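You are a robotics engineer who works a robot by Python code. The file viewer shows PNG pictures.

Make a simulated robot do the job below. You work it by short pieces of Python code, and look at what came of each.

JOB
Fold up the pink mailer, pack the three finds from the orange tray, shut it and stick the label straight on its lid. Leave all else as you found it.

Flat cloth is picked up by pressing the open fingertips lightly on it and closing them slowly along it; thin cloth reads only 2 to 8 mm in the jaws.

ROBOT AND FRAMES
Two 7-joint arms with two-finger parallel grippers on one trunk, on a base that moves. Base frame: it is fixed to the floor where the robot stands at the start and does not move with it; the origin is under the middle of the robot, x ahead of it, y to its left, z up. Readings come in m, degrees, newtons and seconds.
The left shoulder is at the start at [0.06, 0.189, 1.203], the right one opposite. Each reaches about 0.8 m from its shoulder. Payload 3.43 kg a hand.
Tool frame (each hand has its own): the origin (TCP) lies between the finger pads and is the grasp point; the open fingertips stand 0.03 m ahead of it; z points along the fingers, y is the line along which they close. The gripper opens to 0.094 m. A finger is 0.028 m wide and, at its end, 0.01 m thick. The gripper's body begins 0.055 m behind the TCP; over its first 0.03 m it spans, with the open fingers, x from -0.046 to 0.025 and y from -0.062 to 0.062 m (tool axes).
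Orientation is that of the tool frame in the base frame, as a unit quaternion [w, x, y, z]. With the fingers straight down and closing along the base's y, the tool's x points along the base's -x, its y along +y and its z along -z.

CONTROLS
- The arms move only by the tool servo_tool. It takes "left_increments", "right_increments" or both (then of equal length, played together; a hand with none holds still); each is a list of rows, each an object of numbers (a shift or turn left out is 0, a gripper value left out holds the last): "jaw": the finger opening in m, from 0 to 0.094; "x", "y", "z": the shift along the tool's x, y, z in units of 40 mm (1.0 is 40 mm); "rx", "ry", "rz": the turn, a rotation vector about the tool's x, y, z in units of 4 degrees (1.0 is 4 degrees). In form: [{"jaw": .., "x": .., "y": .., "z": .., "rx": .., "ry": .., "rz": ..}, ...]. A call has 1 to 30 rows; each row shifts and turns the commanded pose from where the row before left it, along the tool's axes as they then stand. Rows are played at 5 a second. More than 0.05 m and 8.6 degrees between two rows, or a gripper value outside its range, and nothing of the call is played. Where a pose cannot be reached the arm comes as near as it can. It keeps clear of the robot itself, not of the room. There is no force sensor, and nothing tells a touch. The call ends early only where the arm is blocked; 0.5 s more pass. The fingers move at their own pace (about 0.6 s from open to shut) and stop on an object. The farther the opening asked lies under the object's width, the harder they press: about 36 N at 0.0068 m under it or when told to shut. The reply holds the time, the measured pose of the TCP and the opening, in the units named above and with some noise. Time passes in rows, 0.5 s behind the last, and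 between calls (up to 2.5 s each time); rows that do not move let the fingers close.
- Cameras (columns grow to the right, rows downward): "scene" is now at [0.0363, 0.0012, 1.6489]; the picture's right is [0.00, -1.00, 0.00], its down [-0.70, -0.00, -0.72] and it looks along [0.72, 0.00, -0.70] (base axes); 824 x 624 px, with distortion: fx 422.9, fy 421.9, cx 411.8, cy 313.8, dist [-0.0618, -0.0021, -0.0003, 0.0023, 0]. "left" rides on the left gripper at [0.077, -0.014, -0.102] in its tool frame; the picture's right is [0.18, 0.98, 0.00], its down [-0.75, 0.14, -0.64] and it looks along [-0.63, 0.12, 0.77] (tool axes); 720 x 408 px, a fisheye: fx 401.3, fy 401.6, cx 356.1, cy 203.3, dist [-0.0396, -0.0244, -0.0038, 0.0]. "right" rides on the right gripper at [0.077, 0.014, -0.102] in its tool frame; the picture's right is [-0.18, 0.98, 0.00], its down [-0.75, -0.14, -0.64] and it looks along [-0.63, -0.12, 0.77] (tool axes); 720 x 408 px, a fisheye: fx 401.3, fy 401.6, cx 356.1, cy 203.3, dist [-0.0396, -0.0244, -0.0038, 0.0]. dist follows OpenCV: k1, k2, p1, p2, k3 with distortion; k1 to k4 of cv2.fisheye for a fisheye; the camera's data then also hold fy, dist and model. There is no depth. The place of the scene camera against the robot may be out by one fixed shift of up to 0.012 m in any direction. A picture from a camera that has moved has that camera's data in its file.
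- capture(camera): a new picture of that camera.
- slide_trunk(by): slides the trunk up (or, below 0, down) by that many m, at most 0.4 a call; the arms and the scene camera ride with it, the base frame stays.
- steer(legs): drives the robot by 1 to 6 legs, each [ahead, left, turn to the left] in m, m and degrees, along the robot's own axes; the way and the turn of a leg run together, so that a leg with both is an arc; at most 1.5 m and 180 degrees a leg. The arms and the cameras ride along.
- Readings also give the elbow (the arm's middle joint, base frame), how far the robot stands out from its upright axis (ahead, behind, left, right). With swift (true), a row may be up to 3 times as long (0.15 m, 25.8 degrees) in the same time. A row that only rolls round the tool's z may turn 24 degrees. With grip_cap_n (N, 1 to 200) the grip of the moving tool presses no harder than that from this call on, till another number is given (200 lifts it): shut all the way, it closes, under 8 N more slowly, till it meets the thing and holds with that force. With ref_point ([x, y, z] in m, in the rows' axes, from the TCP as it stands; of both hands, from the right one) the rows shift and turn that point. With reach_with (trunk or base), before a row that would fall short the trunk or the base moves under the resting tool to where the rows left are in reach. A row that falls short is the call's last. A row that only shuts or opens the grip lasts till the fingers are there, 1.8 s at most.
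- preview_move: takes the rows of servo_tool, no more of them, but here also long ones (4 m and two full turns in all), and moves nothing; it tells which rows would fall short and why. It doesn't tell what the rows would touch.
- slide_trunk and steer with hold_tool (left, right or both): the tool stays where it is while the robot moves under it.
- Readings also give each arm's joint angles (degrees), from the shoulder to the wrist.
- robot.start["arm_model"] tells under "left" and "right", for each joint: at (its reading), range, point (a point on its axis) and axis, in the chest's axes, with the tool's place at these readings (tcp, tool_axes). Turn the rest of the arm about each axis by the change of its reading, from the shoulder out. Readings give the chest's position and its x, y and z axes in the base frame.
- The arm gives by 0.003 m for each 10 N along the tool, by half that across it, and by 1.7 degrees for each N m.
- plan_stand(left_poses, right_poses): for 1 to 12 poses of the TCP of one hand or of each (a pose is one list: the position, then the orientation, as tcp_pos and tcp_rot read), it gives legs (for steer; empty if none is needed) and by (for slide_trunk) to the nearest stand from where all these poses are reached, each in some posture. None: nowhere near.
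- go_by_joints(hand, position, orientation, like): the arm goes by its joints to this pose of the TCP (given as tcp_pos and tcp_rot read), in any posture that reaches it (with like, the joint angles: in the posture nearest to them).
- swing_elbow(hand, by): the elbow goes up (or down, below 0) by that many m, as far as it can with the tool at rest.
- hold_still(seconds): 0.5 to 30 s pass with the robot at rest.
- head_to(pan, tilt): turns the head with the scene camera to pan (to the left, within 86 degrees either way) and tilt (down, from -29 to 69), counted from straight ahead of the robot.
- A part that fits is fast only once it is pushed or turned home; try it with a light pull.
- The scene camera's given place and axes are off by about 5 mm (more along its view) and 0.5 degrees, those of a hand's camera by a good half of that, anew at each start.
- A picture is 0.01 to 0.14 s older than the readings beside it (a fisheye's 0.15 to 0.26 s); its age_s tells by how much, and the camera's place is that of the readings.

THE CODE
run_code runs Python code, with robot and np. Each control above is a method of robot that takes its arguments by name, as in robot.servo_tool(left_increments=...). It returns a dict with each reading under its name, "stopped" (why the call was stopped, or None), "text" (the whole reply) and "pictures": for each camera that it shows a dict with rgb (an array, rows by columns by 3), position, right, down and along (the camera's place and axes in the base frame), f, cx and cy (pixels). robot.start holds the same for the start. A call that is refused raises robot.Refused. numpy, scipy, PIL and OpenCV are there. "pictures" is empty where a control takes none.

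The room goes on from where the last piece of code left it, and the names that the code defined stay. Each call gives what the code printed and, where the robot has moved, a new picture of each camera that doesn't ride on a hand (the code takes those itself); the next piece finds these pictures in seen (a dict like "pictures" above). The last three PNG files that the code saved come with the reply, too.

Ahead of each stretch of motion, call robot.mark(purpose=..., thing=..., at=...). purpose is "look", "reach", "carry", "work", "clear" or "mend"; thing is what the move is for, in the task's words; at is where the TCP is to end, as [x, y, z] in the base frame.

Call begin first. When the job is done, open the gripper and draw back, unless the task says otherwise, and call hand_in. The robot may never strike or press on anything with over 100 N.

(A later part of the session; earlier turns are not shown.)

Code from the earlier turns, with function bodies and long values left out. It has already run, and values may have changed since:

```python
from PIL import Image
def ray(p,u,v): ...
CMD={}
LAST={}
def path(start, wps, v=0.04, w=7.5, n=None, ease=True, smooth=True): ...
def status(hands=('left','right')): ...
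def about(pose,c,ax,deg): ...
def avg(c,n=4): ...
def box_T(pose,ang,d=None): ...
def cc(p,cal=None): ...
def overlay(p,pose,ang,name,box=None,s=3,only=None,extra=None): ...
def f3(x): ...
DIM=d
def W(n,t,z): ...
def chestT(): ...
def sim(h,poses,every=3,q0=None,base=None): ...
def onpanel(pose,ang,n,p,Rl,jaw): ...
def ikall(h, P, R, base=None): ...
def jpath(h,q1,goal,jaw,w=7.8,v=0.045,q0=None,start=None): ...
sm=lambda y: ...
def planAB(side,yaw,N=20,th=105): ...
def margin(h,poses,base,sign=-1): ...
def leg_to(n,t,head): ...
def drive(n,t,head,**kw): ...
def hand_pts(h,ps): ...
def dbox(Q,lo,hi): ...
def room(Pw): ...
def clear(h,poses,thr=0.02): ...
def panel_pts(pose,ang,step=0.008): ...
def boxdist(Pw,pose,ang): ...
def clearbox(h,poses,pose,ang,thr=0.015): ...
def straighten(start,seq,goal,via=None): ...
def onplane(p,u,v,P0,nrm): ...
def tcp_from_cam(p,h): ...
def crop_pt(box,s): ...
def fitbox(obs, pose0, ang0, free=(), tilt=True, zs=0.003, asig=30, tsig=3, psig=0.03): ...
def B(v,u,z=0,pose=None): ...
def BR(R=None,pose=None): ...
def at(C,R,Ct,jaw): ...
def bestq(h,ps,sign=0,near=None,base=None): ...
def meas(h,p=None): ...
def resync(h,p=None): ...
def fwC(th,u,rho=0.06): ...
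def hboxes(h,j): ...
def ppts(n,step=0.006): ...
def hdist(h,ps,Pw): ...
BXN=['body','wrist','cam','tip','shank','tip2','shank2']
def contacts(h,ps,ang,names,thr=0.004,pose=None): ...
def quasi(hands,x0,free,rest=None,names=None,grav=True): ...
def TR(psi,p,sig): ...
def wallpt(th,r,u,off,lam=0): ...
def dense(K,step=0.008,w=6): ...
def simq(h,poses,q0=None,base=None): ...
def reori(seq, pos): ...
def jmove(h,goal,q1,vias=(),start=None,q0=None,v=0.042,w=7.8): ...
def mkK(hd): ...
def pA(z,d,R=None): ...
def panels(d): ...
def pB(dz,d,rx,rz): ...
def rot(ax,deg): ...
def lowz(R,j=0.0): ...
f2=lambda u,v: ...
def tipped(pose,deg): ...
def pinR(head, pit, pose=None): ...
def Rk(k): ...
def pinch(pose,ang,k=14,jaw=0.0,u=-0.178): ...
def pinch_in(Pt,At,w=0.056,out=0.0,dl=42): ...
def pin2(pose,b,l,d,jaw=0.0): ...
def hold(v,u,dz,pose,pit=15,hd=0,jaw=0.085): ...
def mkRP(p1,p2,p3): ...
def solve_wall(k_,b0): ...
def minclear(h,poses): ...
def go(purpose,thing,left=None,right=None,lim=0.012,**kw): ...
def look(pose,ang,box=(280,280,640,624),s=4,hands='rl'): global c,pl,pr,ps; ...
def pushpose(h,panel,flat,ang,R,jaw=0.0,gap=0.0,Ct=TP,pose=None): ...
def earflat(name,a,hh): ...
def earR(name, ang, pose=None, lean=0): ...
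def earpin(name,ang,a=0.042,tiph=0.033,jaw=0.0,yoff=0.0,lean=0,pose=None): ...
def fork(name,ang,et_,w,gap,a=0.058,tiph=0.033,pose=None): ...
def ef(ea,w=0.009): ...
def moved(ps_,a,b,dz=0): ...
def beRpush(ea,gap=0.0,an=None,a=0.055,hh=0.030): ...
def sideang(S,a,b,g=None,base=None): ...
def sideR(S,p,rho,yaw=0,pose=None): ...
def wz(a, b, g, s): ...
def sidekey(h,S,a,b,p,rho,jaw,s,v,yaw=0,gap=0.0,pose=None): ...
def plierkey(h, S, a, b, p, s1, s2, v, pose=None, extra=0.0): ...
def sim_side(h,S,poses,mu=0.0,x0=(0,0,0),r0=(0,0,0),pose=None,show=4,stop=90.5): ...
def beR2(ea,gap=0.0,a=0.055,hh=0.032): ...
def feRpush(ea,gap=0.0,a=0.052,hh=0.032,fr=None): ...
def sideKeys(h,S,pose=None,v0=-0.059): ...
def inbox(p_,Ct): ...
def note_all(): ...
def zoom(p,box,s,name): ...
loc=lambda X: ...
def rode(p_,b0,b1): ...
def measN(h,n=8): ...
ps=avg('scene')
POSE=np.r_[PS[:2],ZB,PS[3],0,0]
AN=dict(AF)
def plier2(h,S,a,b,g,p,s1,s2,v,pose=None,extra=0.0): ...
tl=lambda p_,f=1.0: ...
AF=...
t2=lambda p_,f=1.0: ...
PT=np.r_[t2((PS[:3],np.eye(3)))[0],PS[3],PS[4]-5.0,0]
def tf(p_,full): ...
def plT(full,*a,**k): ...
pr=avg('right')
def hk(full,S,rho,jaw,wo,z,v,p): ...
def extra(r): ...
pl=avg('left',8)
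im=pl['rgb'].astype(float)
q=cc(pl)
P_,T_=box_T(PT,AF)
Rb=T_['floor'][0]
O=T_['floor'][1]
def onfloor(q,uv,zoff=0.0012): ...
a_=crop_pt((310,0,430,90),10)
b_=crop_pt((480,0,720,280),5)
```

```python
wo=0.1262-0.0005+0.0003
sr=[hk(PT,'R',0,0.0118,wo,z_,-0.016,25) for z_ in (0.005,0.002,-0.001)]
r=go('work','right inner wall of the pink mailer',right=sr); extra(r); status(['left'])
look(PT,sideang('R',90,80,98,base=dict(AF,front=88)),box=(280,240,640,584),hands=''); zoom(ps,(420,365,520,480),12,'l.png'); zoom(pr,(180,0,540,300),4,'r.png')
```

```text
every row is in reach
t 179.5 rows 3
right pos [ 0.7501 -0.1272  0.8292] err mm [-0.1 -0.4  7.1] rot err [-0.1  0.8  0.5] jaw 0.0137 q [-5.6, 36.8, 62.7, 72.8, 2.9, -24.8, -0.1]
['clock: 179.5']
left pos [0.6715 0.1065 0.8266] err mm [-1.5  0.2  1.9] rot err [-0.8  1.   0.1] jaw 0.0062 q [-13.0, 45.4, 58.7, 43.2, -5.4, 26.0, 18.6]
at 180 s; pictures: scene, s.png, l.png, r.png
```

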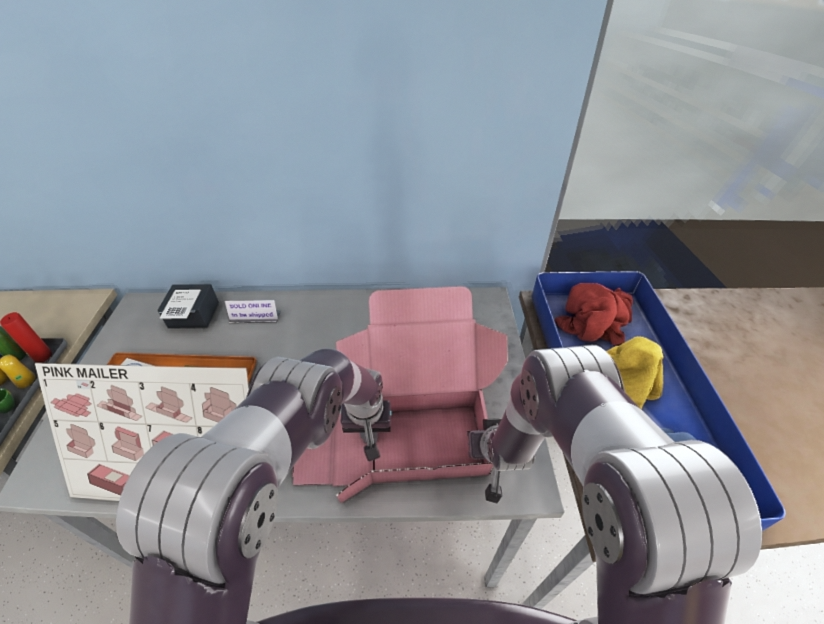

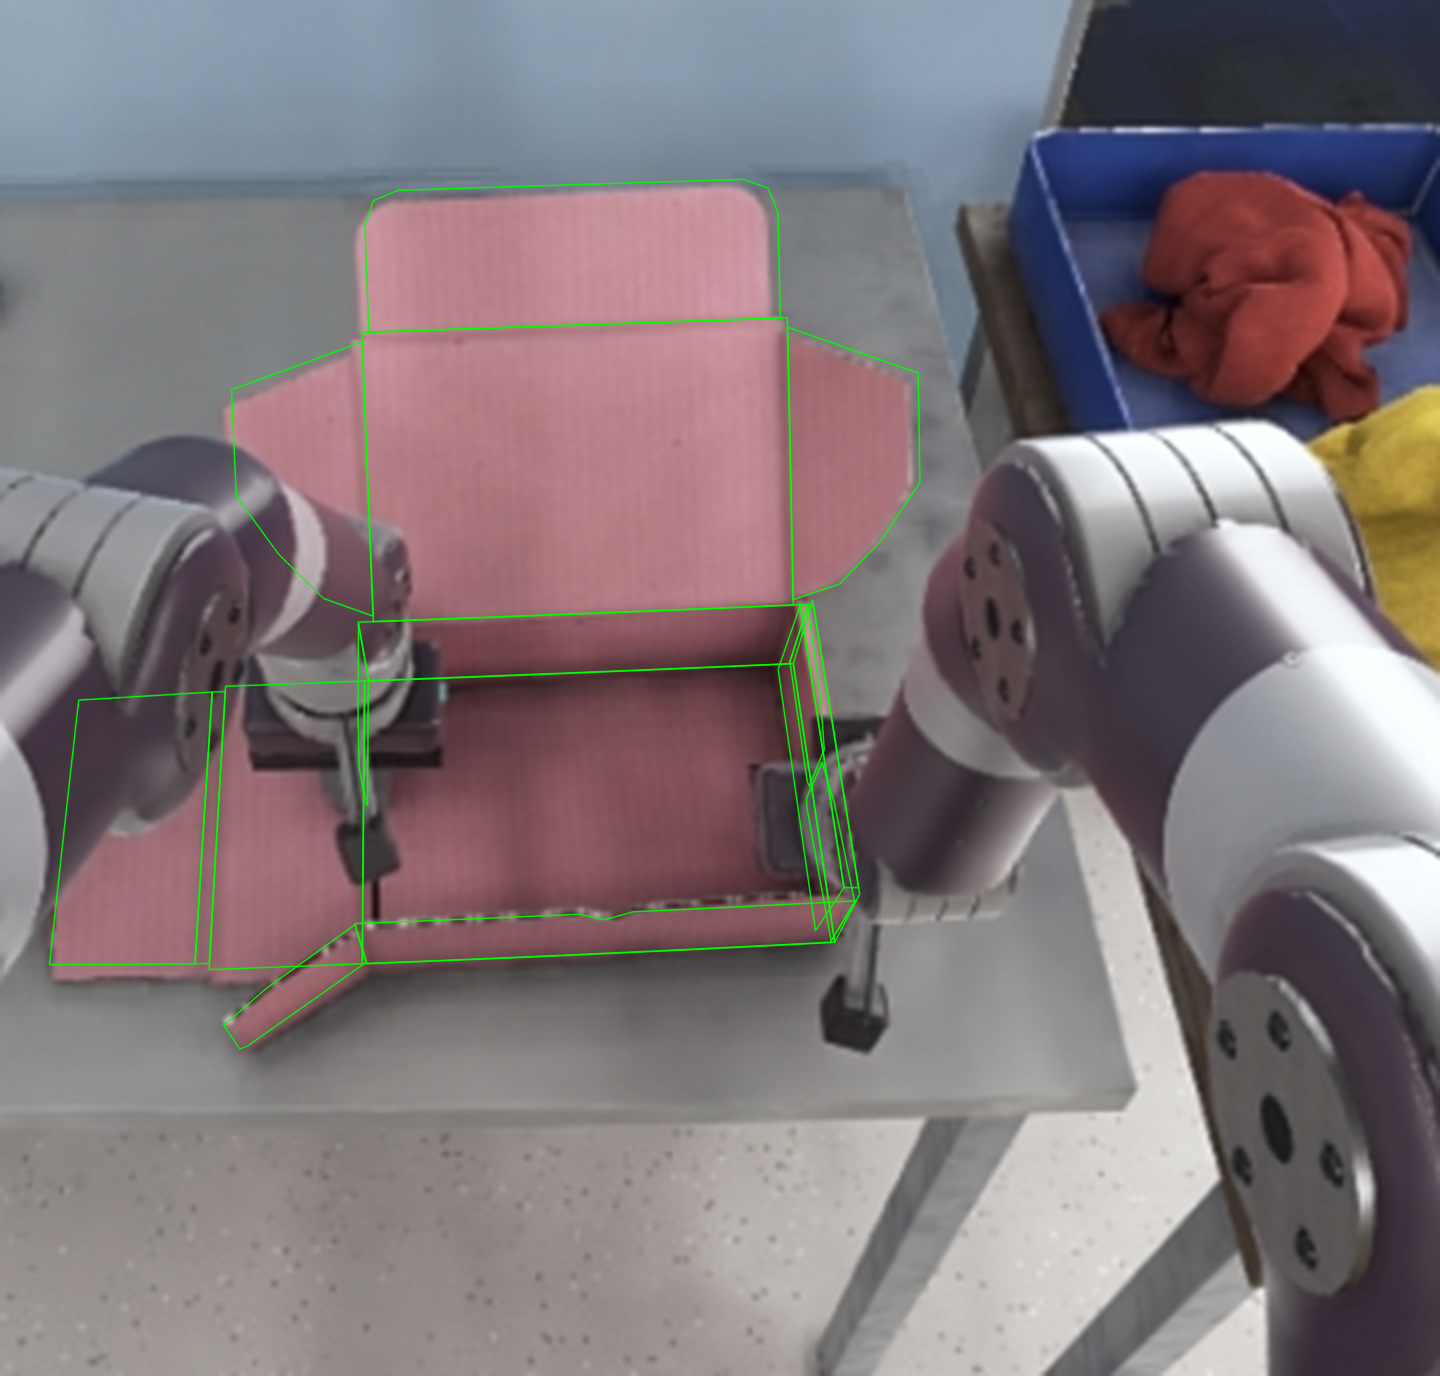

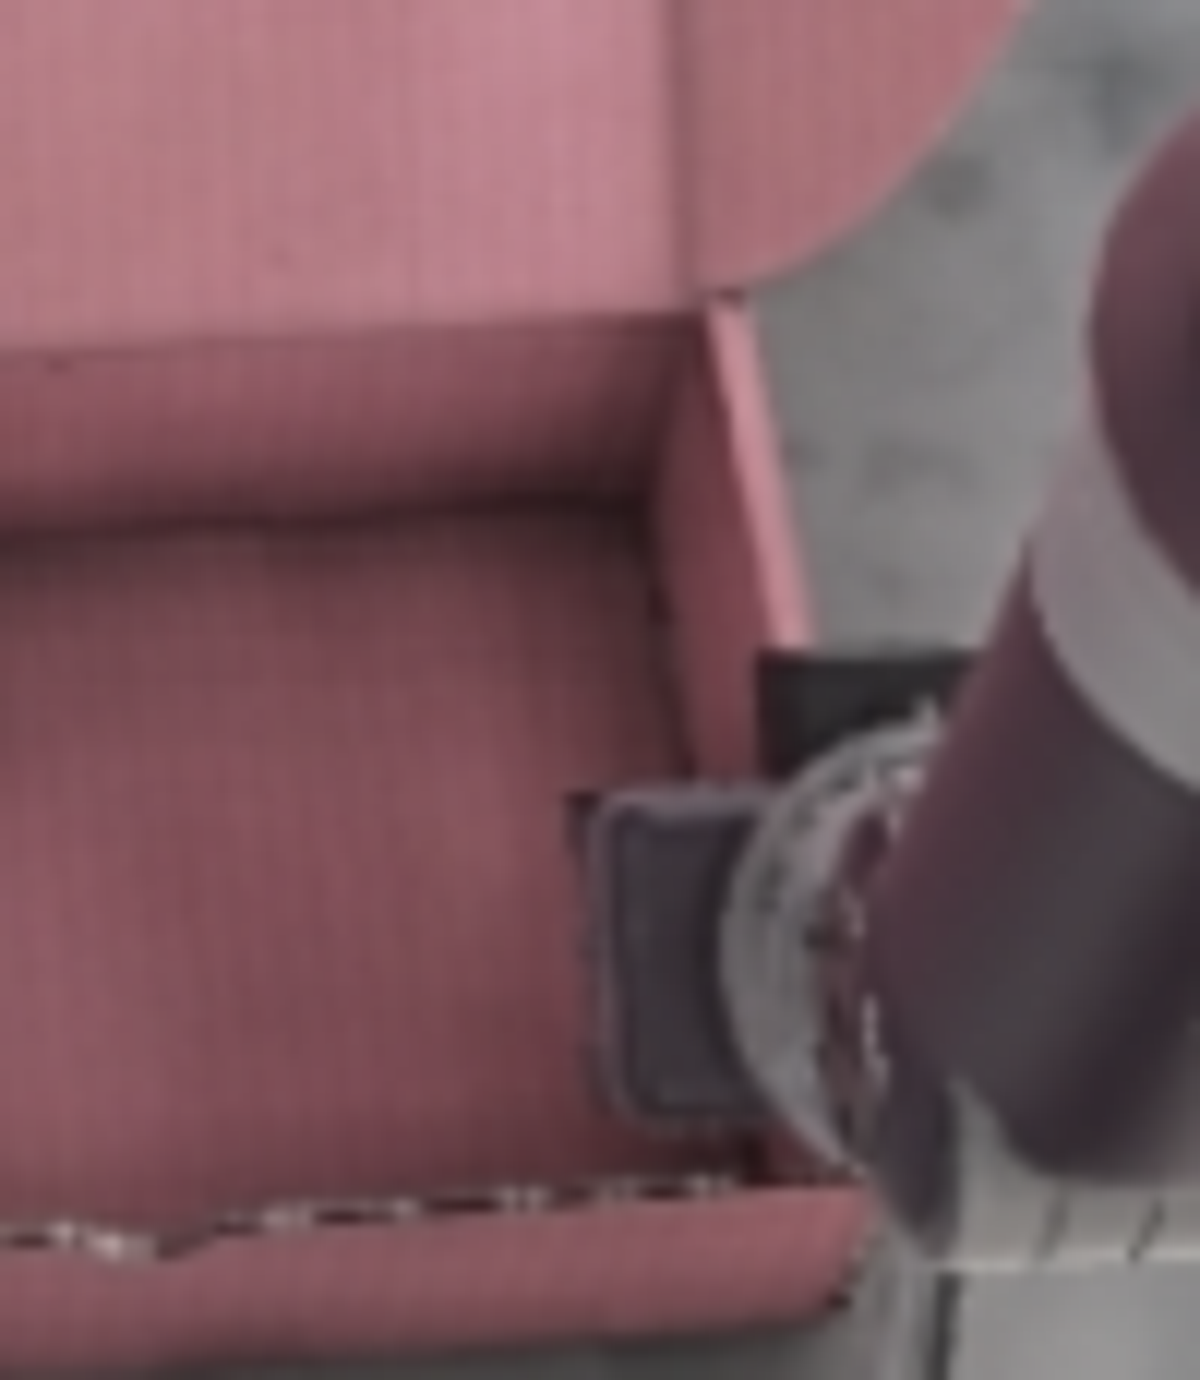

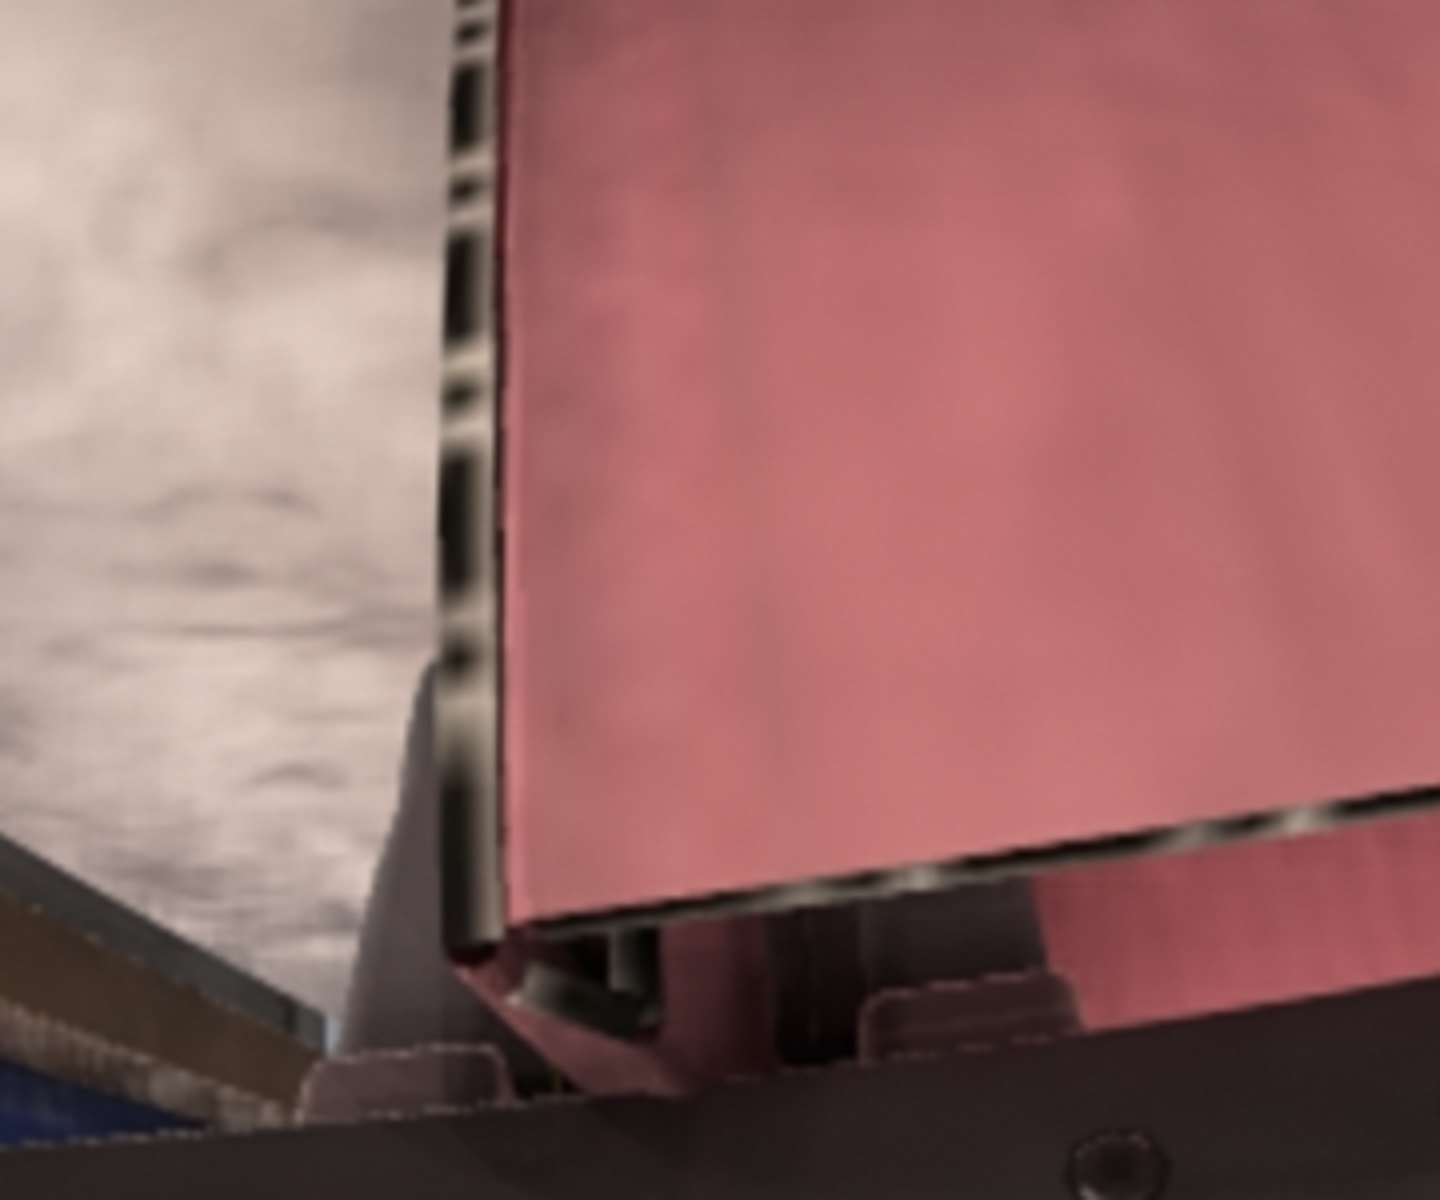

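```python
import inspect
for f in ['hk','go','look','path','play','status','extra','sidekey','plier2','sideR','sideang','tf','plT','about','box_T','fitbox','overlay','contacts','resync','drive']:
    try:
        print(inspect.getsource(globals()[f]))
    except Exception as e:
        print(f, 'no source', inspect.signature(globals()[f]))
print(PT, POSE, AN, AF)
status(LAST) if True else None
```

```text
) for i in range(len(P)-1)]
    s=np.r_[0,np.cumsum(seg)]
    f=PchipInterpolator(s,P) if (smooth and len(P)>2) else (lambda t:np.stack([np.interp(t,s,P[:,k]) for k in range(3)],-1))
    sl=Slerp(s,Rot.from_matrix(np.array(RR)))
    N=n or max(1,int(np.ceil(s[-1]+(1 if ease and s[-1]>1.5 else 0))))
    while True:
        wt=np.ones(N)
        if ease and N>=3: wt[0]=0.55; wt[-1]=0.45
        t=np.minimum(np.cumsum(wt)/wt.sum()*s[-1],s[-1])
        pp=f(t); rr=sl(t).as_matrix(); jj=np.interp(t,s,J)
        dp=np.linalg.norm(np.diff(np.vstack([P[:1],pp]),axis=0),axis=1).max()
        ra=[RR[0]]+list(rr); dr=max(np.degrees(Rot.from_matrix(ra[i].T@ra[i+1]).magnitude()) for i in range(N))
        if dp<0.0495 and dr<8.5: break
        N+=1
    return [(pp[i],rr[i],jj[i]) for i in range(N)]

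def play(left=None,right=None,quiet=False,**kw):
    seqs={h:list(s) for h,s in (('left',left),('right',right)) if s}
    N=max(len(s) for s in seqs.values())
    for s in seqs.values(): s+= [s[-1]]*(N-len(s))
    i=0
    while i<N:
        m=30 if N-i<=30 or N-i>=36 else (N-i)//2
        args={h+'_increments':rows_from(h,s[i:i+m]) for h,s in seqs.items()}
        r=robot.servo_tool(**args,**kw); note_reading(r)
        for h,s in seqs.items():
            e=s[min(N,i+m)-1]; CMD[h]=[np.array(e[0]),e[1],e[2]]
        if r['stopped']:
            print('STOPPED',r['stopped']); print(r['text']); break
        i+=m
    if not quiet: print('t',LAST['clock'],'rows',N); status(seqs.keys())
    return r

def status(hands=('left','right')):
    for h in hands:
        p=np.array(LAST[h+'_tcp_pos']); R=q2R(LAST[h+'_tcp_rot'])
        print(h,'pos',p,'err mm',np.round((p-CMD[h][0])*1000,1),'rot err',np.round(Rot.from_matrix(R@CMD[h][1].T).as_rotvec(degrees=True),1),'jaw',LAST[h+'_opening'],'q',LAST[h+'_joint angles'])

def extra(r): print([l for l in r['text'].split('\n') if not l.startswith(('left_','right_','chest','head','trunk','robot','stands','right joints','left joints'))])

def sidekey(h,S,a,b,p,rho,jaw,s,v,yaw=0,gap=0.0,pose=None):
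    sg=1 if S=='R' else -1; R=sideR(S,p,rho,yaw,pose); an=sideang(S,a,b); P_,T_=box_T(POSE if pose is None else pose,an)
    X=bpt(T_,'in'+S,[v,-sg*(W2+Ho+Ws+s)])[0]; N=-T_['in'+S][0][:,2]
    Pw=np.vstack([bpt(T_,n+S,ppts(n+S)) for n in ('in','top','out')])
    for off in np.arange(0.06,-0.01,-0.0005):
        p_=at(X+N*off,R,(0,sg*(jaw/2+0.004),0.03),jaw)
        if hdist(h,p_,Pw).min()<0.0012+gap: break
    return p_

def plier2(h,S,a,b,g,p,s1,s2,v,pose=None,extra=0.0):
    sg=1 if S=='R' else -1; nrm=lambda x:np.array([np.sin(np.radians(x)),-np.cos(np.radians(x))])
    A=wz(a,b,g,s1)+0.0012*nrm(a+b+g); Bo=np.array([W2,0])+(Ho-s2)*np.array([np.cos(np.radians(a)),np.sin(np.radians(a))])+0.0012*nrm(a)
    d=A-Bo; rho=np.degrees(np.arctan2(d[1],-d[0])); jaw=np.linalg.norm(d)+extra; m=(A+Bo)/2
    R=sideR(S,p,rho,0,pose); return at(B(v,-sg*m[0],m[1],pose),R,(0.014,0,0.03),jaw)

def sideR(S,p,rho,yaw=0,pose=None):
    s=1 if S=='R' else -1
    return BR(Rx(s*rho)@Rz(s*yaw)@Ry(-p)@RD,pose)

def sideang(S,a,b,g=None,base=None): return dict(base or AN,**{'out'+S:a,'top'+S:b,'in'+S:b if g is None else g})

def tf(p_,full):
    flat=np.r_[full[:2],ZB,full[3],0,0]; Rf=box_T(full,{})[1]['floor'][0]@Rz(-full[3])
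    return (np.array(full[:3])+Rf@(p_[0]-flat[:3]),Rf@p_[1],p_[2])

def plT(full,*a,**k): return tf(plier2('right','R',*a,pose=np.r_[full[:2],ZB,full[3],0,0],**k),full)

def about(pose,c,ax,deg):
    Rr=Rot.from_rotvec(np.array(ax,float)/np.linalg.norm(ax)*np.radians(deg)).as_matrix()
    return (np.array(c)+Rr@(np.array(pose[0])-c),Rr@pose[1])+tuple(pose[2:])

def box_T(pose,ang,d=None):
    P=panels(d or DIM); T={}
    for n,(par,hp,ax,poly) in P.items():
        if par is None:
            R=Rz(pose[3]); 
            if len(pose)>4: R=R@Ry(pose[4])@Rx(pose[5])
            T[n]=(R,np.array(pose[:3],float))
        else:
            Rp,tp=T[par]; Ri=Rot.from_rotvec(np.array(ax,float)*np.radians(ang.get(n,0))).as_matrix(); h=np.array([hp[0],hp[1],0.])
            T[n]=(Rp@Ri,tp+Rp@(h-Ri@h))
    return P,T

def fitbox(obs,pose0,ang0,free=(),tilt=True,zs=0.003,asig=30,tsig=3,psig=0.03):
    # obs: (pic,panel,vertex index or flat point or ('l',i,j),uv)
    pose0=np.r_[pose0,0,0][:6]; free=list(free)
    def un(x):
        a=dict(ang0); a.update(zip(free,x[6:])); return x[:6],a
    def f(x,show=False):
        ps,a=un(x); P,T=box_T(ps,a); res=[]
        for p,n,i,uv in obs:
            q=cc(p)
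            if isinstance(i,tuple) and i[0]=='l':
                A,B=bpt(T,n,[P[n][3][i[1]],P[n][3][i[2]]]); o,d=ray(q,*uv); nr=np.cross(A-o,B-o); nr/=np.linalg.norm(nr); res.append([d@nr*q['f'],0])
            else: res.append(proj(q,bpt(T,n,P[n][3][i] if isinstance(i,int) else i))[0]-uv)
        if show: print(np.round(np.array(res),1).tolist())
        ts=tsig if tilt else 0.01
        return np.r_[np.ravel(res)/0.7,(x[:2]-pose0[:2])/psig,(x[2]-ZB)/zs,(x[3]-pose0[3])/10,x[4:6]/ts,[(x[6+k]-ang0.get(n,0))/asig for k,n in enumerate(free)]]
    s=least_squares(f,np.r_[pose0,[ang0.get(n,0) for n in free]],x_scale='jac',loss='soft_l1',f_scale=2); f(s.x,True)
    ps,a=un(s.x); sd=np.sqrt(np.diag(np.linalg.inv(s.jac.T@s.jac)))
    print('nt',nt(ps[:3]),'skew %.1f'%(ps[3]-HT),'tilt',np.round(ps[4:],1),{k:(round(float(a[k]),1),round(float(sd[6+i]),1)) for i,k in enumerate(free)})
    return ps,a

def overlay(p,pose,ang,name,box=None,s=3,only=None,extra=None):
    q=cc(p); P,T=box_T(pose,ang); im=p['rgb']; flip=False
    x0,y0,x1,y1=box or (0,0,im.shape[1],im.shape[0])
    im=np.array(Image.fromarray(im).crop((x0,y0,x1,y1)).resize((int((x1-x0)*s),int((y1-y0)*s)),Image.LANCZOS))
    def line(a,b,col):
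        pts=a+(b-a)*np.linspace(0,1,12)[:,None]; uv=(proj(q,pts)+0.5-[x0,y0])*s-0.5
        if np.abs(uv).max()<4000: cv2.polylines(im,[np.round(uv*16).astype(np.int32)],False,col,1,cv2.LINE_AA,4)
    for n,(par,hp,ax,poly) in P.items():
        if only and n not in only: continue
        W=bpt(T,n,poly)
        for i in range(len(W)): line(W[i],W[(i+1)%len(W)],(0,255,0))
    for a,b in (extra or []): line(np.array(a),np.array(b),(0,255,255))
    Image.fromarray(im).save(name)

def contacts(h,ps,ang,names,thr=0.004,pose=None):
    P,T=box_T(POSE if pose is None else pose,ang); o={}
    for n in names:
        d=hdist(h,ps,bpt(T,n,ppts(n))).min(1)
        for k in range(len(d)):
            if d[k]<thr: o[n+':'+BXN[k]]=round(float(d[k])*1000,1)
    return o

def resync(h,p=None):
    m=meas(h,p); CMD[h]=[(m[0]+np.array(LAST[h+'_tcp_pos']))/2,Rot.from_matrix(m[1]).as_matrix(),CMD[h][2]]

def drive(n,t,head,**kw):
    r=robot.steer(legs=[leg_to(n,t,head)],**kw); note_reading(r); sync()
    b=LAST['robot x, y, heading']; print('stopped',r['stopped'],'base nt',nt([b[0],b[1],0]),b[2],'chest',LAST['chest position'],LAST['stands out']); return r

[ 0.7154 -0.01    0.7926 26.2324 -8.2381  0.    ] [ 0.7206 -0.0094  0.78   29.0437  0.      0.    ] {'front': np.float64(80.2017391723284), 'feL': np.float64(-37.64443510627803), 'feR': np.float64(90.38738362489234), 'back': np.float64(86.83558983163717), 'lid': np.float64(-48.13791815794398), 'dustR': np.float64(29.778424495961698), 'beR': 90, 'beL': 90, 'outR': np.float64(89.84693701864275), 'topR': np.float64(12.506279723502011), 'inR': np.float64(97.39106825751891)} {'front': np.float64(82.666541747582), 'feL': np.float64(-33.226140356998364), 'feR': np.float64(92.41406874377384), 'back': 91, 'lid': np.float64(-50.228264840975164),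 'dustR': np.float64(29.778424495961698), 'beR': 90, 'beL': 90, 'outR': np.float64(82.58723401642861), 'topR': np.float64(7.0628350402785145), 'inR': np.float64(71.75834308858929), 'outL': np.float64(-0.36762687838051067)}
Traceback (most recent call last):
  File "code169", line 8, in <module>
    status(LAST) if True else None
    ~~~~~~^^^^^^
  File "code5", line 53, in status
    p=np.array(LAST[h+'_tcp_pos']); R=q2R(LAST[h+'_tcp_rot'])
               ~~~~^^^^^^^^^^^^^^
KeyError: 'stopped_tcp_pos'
at 180 s; pictures: none, as the robot has not moved
```

```python
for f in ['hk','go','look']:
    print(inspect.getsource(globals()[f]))
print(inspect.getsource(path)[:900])
look(PT,dict(AF,front=88,feR=92,outR=90,topR=70,inR=108))
```

```text
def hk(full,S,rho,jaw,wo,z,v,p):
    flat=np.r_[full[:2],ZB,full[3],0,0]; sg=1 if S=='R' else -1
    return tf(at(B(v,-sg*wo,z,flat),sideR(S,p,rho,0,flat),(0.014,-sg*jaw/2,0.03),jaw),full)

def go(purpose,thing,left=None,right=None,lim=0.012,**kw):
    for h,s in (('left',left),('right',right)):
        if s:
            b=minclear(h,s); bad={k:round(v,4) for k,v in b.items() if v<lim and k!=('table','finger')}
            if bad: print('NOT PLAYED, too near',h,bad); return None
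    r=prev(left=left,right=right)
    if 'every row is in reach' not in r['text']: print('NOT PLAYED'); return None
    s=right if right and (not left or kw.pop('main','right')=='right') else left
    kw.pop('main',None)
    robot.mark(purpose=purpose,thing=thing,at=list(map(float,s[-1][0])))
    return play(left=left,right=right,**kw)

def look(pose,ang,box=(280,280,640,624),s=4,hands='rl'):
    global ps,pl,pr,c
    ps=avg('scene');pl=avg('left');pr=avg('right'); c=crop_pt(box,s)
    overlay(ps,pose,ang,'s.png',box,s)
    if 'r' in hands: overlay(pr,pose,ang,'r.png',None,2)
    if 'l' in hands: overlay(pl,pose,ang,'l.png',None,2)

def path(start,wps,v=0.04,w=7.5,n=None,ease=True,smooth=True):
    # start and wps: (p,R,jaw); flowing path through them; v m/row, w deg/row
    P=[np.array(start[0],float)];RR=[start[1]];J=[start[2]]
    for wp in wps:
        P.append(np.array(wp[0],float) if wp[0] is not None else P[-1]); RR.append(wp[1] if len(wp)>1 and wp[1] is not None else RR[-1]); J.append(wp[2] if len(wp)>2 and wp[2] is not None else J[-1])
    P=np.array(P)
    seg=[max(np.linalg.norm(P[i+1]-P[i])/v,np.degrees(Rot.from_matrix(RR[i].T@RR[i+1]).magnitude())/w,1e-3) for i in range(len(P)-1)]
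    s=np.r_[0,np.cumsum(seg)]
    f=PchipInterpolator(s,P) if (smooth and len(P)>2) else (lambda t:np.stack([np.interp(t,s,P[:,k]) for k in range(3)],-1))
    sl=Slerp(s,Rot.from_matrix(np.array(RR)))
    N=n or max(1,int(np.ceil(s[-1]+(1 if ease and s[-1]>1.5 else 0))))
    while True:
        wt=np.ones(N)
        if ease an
at 180 s; pictures: s.png, r.png, l.png
```

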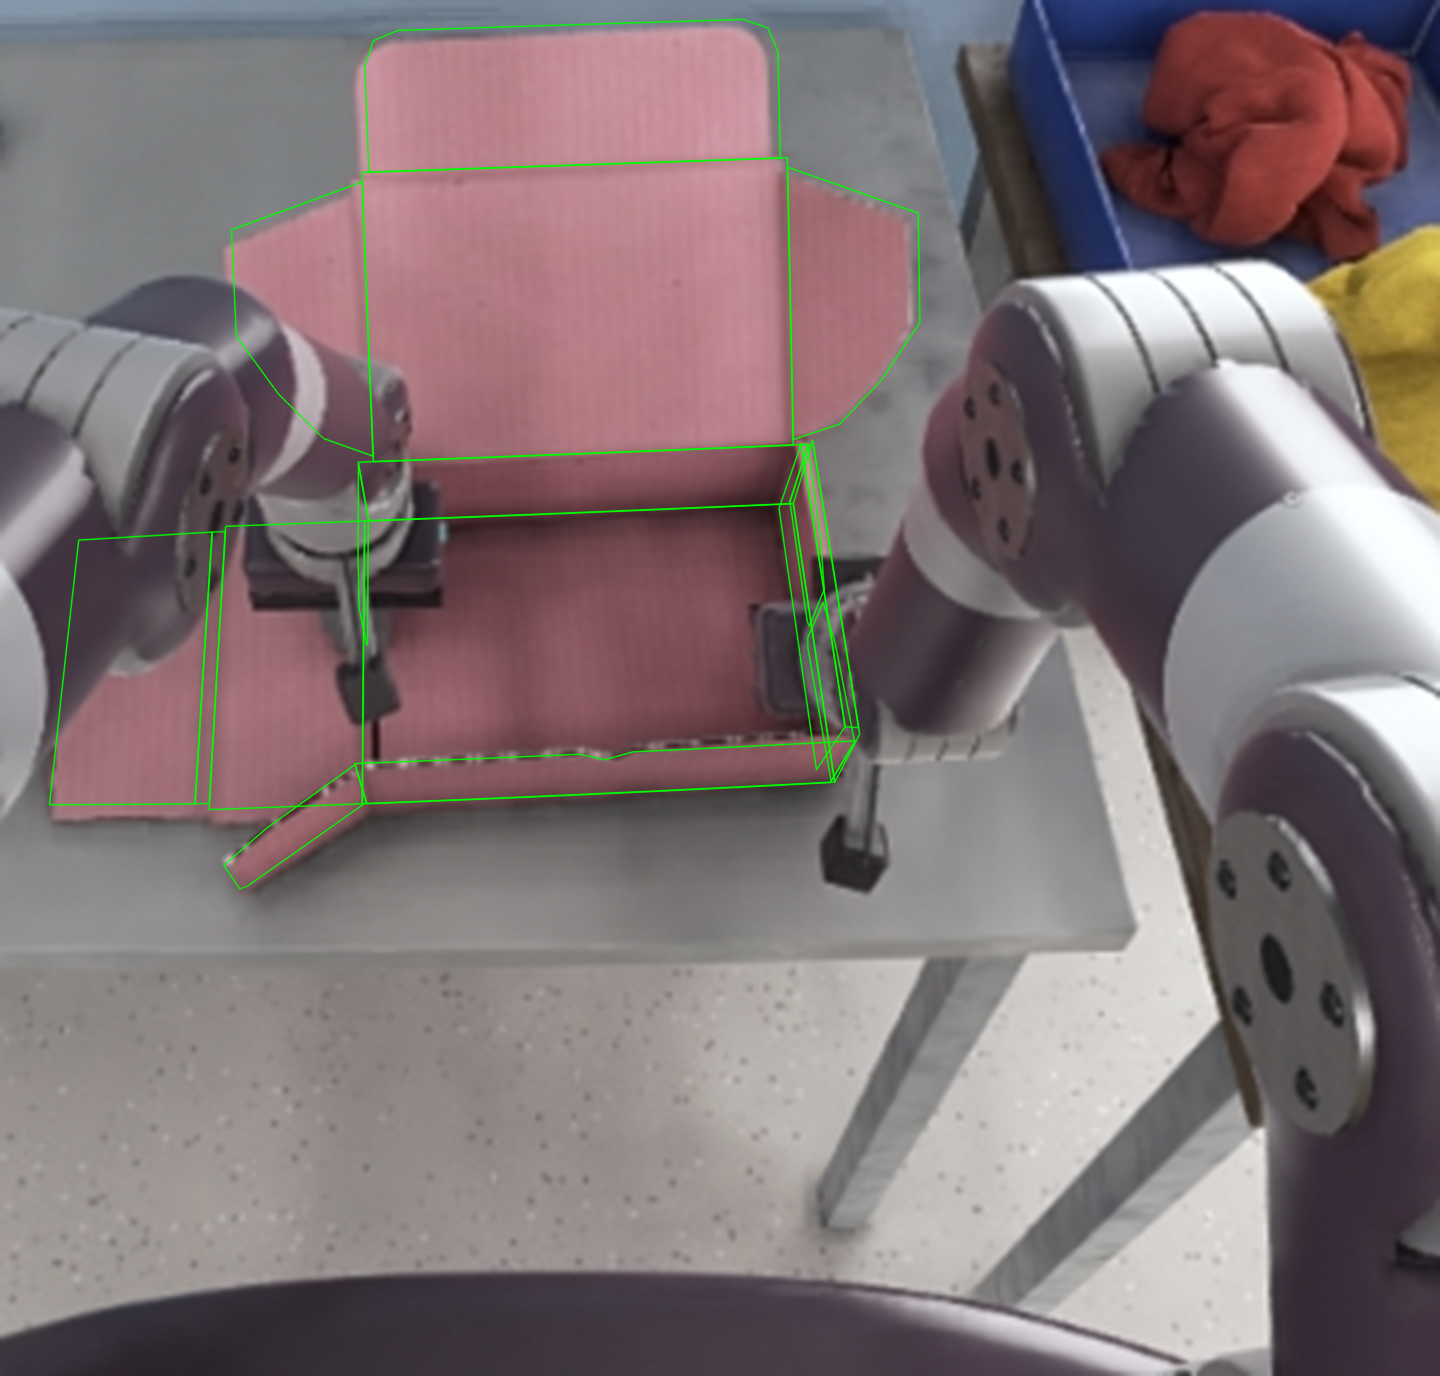

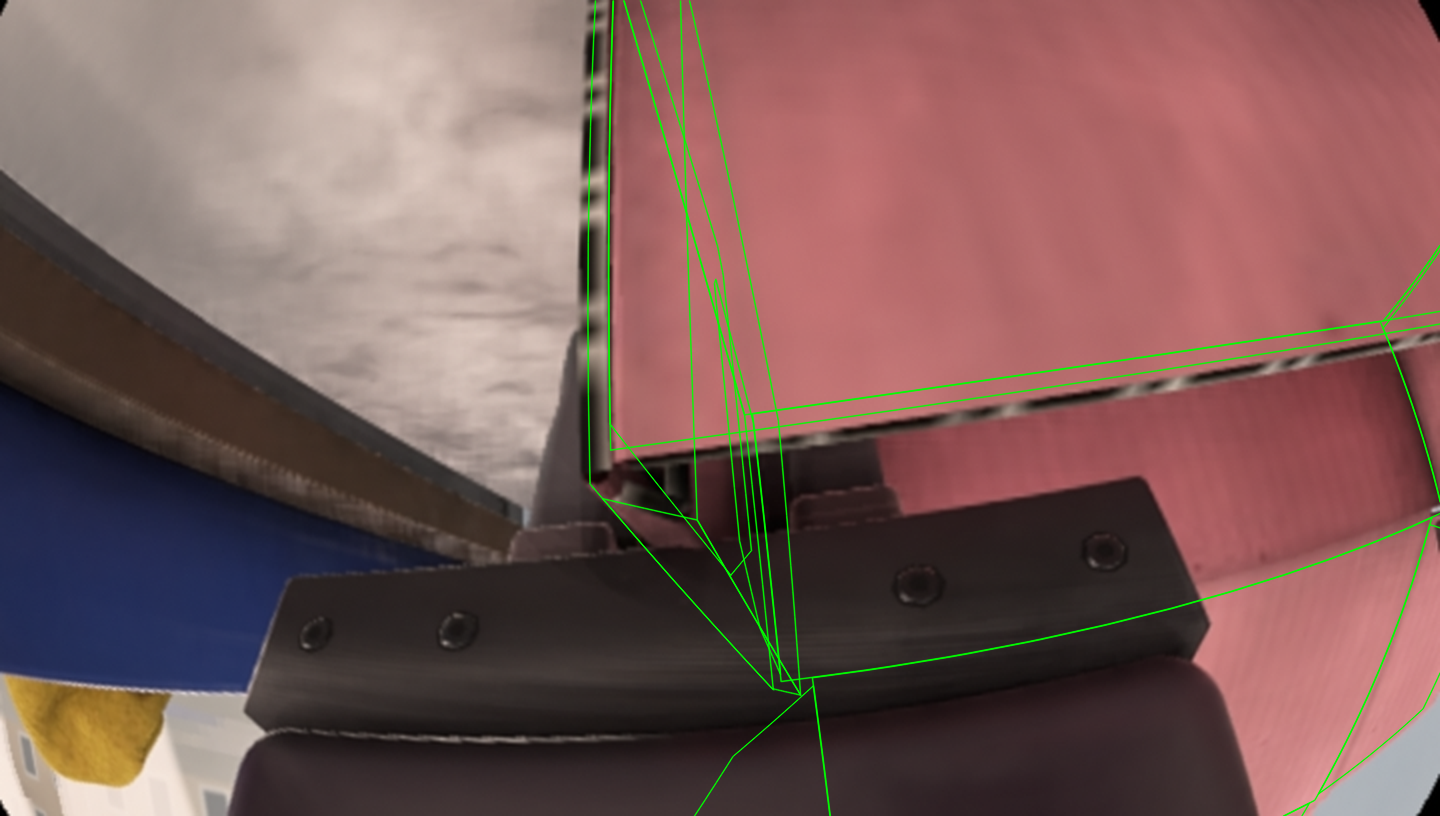

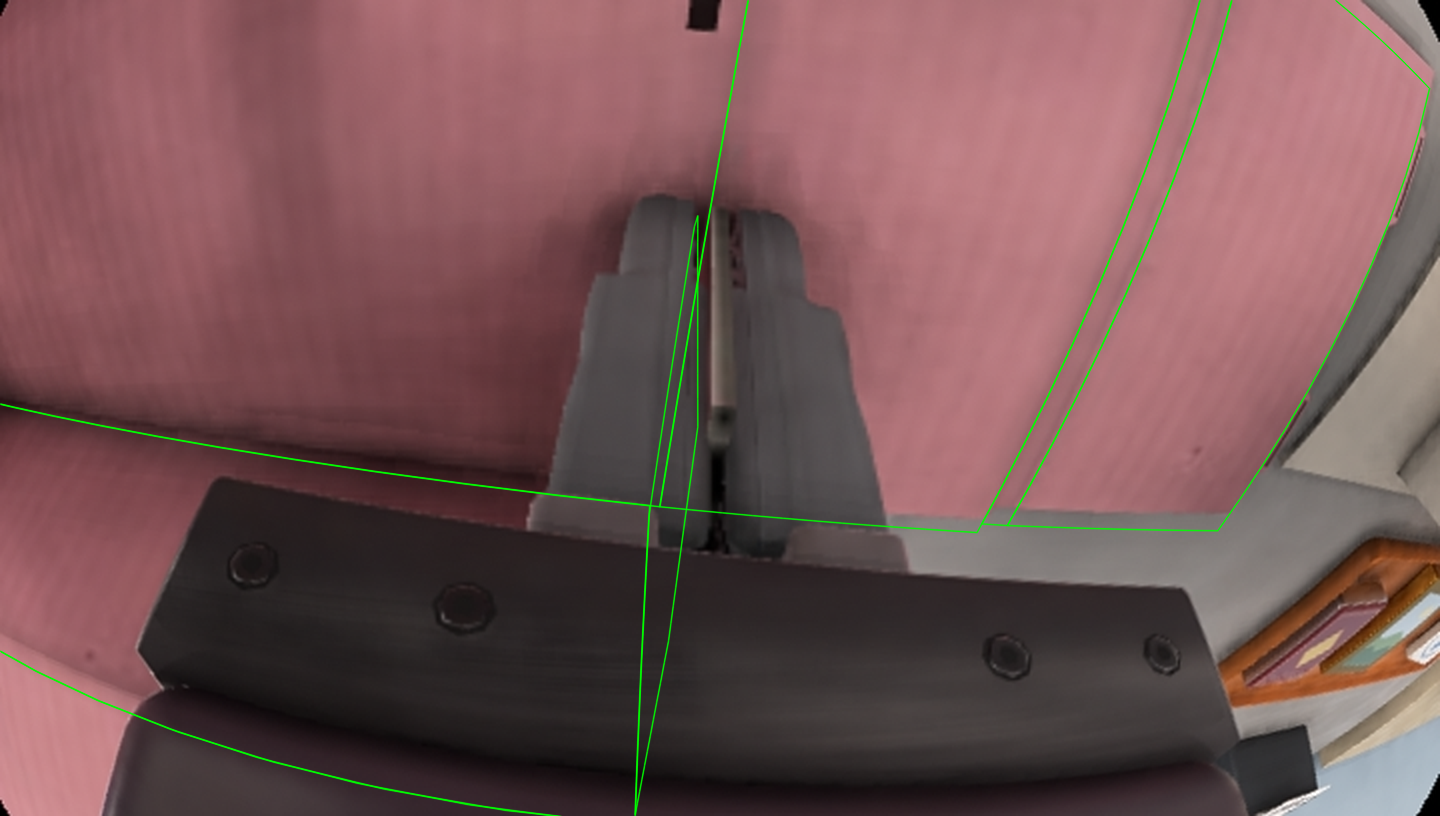

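```python
zoom(pr,(270,200,410,300),10,'a.png'); zoom(ps,(450,335,520,440),12,'b.png')
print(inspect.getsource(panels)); print(DIM); print(LAST)
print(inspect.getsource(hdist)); print(BXN); 
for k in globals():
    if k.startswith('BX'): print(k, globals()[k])
```

```text
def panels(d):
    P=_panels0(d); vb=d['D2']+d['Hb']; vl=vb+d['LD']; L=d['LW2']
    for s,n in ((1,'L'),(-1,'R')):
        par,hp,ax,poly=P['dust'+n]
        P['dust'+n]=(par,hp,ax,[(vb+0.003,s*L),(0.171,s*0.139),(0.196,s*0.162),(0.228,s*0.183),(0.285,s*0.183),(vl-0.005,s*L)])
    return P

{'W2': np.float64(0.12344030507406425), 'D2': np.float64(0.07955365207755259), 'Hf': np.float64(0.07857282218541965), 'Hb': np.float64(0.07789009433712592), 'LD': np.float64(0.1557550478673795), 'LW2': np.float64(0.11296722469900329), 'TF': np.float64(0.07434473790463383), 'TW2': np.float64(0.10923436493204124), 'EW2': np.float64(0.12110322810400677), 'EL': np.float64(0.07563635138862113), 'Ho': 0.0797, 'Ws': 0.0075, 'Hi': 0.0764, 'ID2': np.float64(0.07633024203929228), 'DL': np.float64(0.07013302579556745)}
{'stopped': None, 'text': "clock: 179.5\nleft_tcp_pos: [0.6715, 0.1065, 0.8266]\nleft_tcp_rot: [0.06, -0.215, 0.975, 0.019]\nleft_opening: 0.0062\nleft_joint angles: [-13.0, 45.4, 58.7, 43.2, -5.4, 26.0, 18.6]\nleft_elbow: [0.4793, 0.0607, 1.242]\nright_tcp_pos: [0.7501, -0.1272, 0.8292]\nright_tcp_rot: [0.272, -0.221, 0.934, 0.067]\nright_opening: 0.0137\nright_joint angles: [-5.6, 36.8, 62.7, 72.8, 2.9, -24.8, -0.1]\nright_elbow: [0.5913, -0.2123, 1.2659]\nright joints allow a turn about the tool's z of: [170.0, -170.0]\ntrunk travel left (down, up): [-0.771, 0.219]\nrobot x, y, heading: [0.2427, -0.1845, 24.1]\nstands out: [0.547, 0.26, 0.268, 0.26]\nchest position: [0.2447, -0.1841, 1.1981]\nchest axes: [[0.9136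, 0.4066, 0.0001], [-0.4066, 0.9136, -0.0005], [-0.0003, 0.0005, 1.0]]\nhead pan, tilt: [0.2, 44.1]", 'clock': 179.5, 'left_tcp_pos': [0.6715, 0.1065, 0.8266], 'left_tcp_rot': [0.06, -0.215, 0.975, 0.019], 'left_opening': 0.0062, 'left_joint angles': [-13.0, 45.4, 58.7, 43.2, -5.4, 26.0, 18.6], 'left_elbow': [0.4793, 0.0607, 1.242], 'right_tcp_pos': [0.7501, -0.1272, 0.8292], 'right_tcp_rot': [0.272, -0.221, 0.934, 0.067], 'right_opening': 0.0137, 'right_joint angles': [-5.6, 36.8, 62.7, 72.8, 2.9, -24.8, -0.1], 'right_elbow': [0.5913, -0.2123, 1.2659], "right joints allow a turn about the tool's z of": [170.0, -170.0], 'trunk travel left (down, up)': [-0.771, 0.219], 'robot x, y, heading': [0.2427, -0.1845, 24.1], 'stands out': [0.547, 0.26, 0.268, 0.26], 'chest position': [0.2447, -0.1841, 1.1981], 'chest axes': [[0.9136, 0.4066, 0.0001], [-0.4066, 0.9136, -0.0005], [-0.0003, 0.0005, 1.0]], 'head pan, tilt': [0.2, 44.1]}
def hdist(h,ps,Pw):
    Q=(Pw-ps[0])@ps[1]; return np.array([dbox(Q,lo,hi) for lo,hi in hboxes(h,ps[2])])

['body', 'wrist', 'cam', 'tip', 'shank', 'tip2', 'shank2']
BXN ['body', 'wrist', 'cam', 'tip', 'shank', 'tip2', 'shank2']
at 180 s; pictures: a.png, b.png
```

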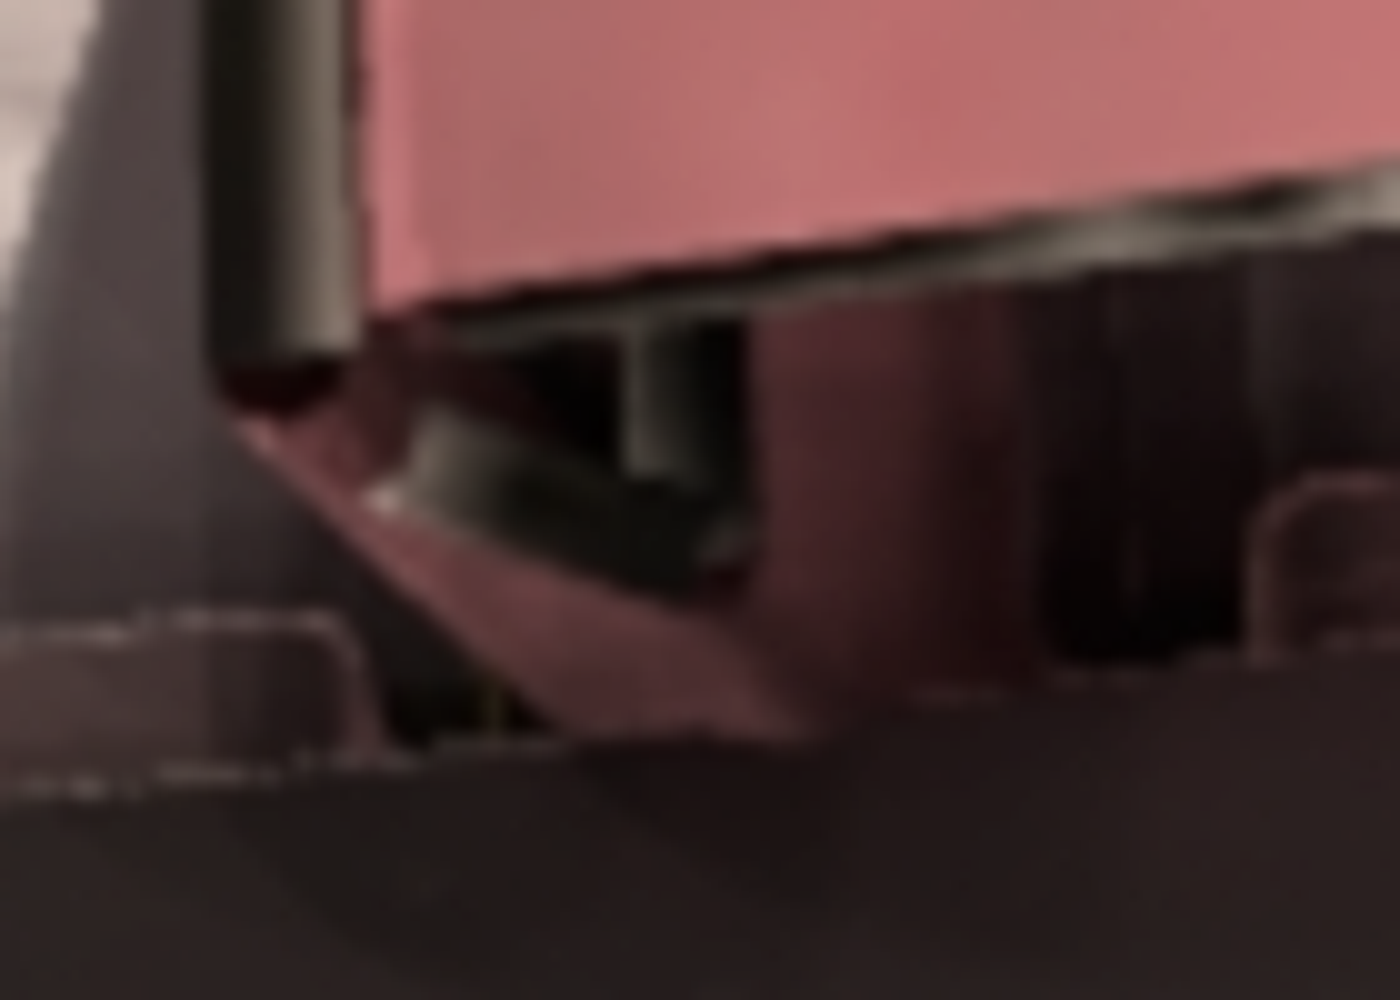

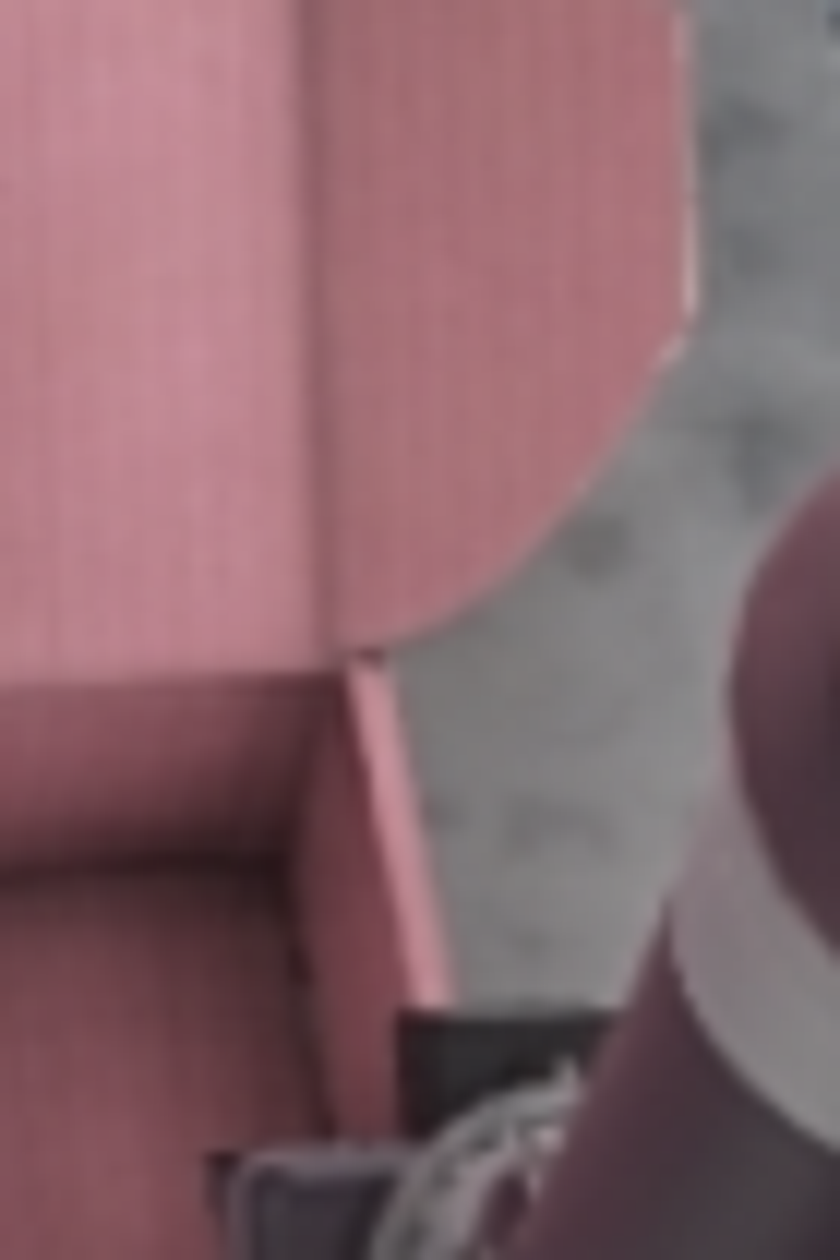

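```python
print(hboxes('right',0.0137))
Rf=box_T(PT,{})[1]['floor'][0]; Tf=box_T(PT,{})[1]
def BT(v,u,z,pose=None):
    ps_=PT if pose is None else pose; R_,t_=box_T(ps_,{})[1]['floor']; return t_+R_@np.array([v,u,z])
top=BT(-0.05,-0.1201,0.078)
c0=tuple(CMD['right'])
up=(c0[0]+Rf[:,2]*0.006,c0[1],0.0088)
rolled=about(up,top,Rf[:,0],-4)
for nm,p_ in (('now',c0),('rolled',rolled)):
    print(nm, Rf.T@(p_[0]+p_[1]@np.array([0.014,0.0064,0.03])-BT(0,0,0)), Rf.T@(p_[0]+p_[1]@np.array([0.014,-0.0064,0.03])-BT(0,0,0)))
half=about(up,top,Rf[:,0],-2)
seq=[(up[0],up[1],0.0118),half,rolled,rolled]
r=go('work','right inner wall',right=seq); extra(r)
pr=avg('right'); zoom(pr,(270,200,410,300),10,'a.png'); ps=avg('scene'); zoom(ps,(450,335,520,440),12,'b.png'); status()
```

```text
[((-0.046, -0.048, -0.12), (0.025, 0.048, -0.055)), ((-0.04, -0.04, -0.27), (0.04, 0.04, -0.12)), ((0.06, -0.003999999999999998, -0.13), (0.098, 0.032, -0.092)), ((-0.014, 0.00685, 0.0), (0.014, 0.01685, 0.03)), ((-0.014, 0.00685, -0.055), (0.014, 0.022850000000000002, 0.007)), ((-0.014, -0.01685, 0.0), (0.014, -0.00685, 0.03)), ((-0.014, -0.022850000000000002, -0.055), (0.014, -0.00685, 0.007))]
now [-0.016  -0.1137 -0.001 ] [-0.016  -0.1265 -0.001 ]
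rolled [-0.016  -0.1188  0.0047] [-0.016  -0.1316  0.0056]
every row is in reach
t 180.7 rows 4
right pos [ 0.7506 -0.1281  0.8292] err mm [-0.1  1.6  1.1] rot err [1.5 0.8 1.2] jaw 0.0142 q [-6.8, 36.3, 63.1, 73.6, 9.1, -26.3, -6.0]
['clock: 180.7']
left pos [0.6747 0.1065 0.8268] err mm [1.7 0.2 2.1] rot err [-0.7  0.4 -0.2] jaw 0.0062 q [-13.1, 44.6, 59.4, 43.6, -5.5, 24.8, 18.6]
right pos [ 0.7506 -0.1281  0.8292] err mm [-0.1  1.6  1.1] rot err [1.5 0.8 1.2] jaw 0.0142 q [-6.8, 36.3, 63.1, 73.6, 9.1, -26.3, -6.0]
at 181 s; pictures: scene, a.png, b.png
```

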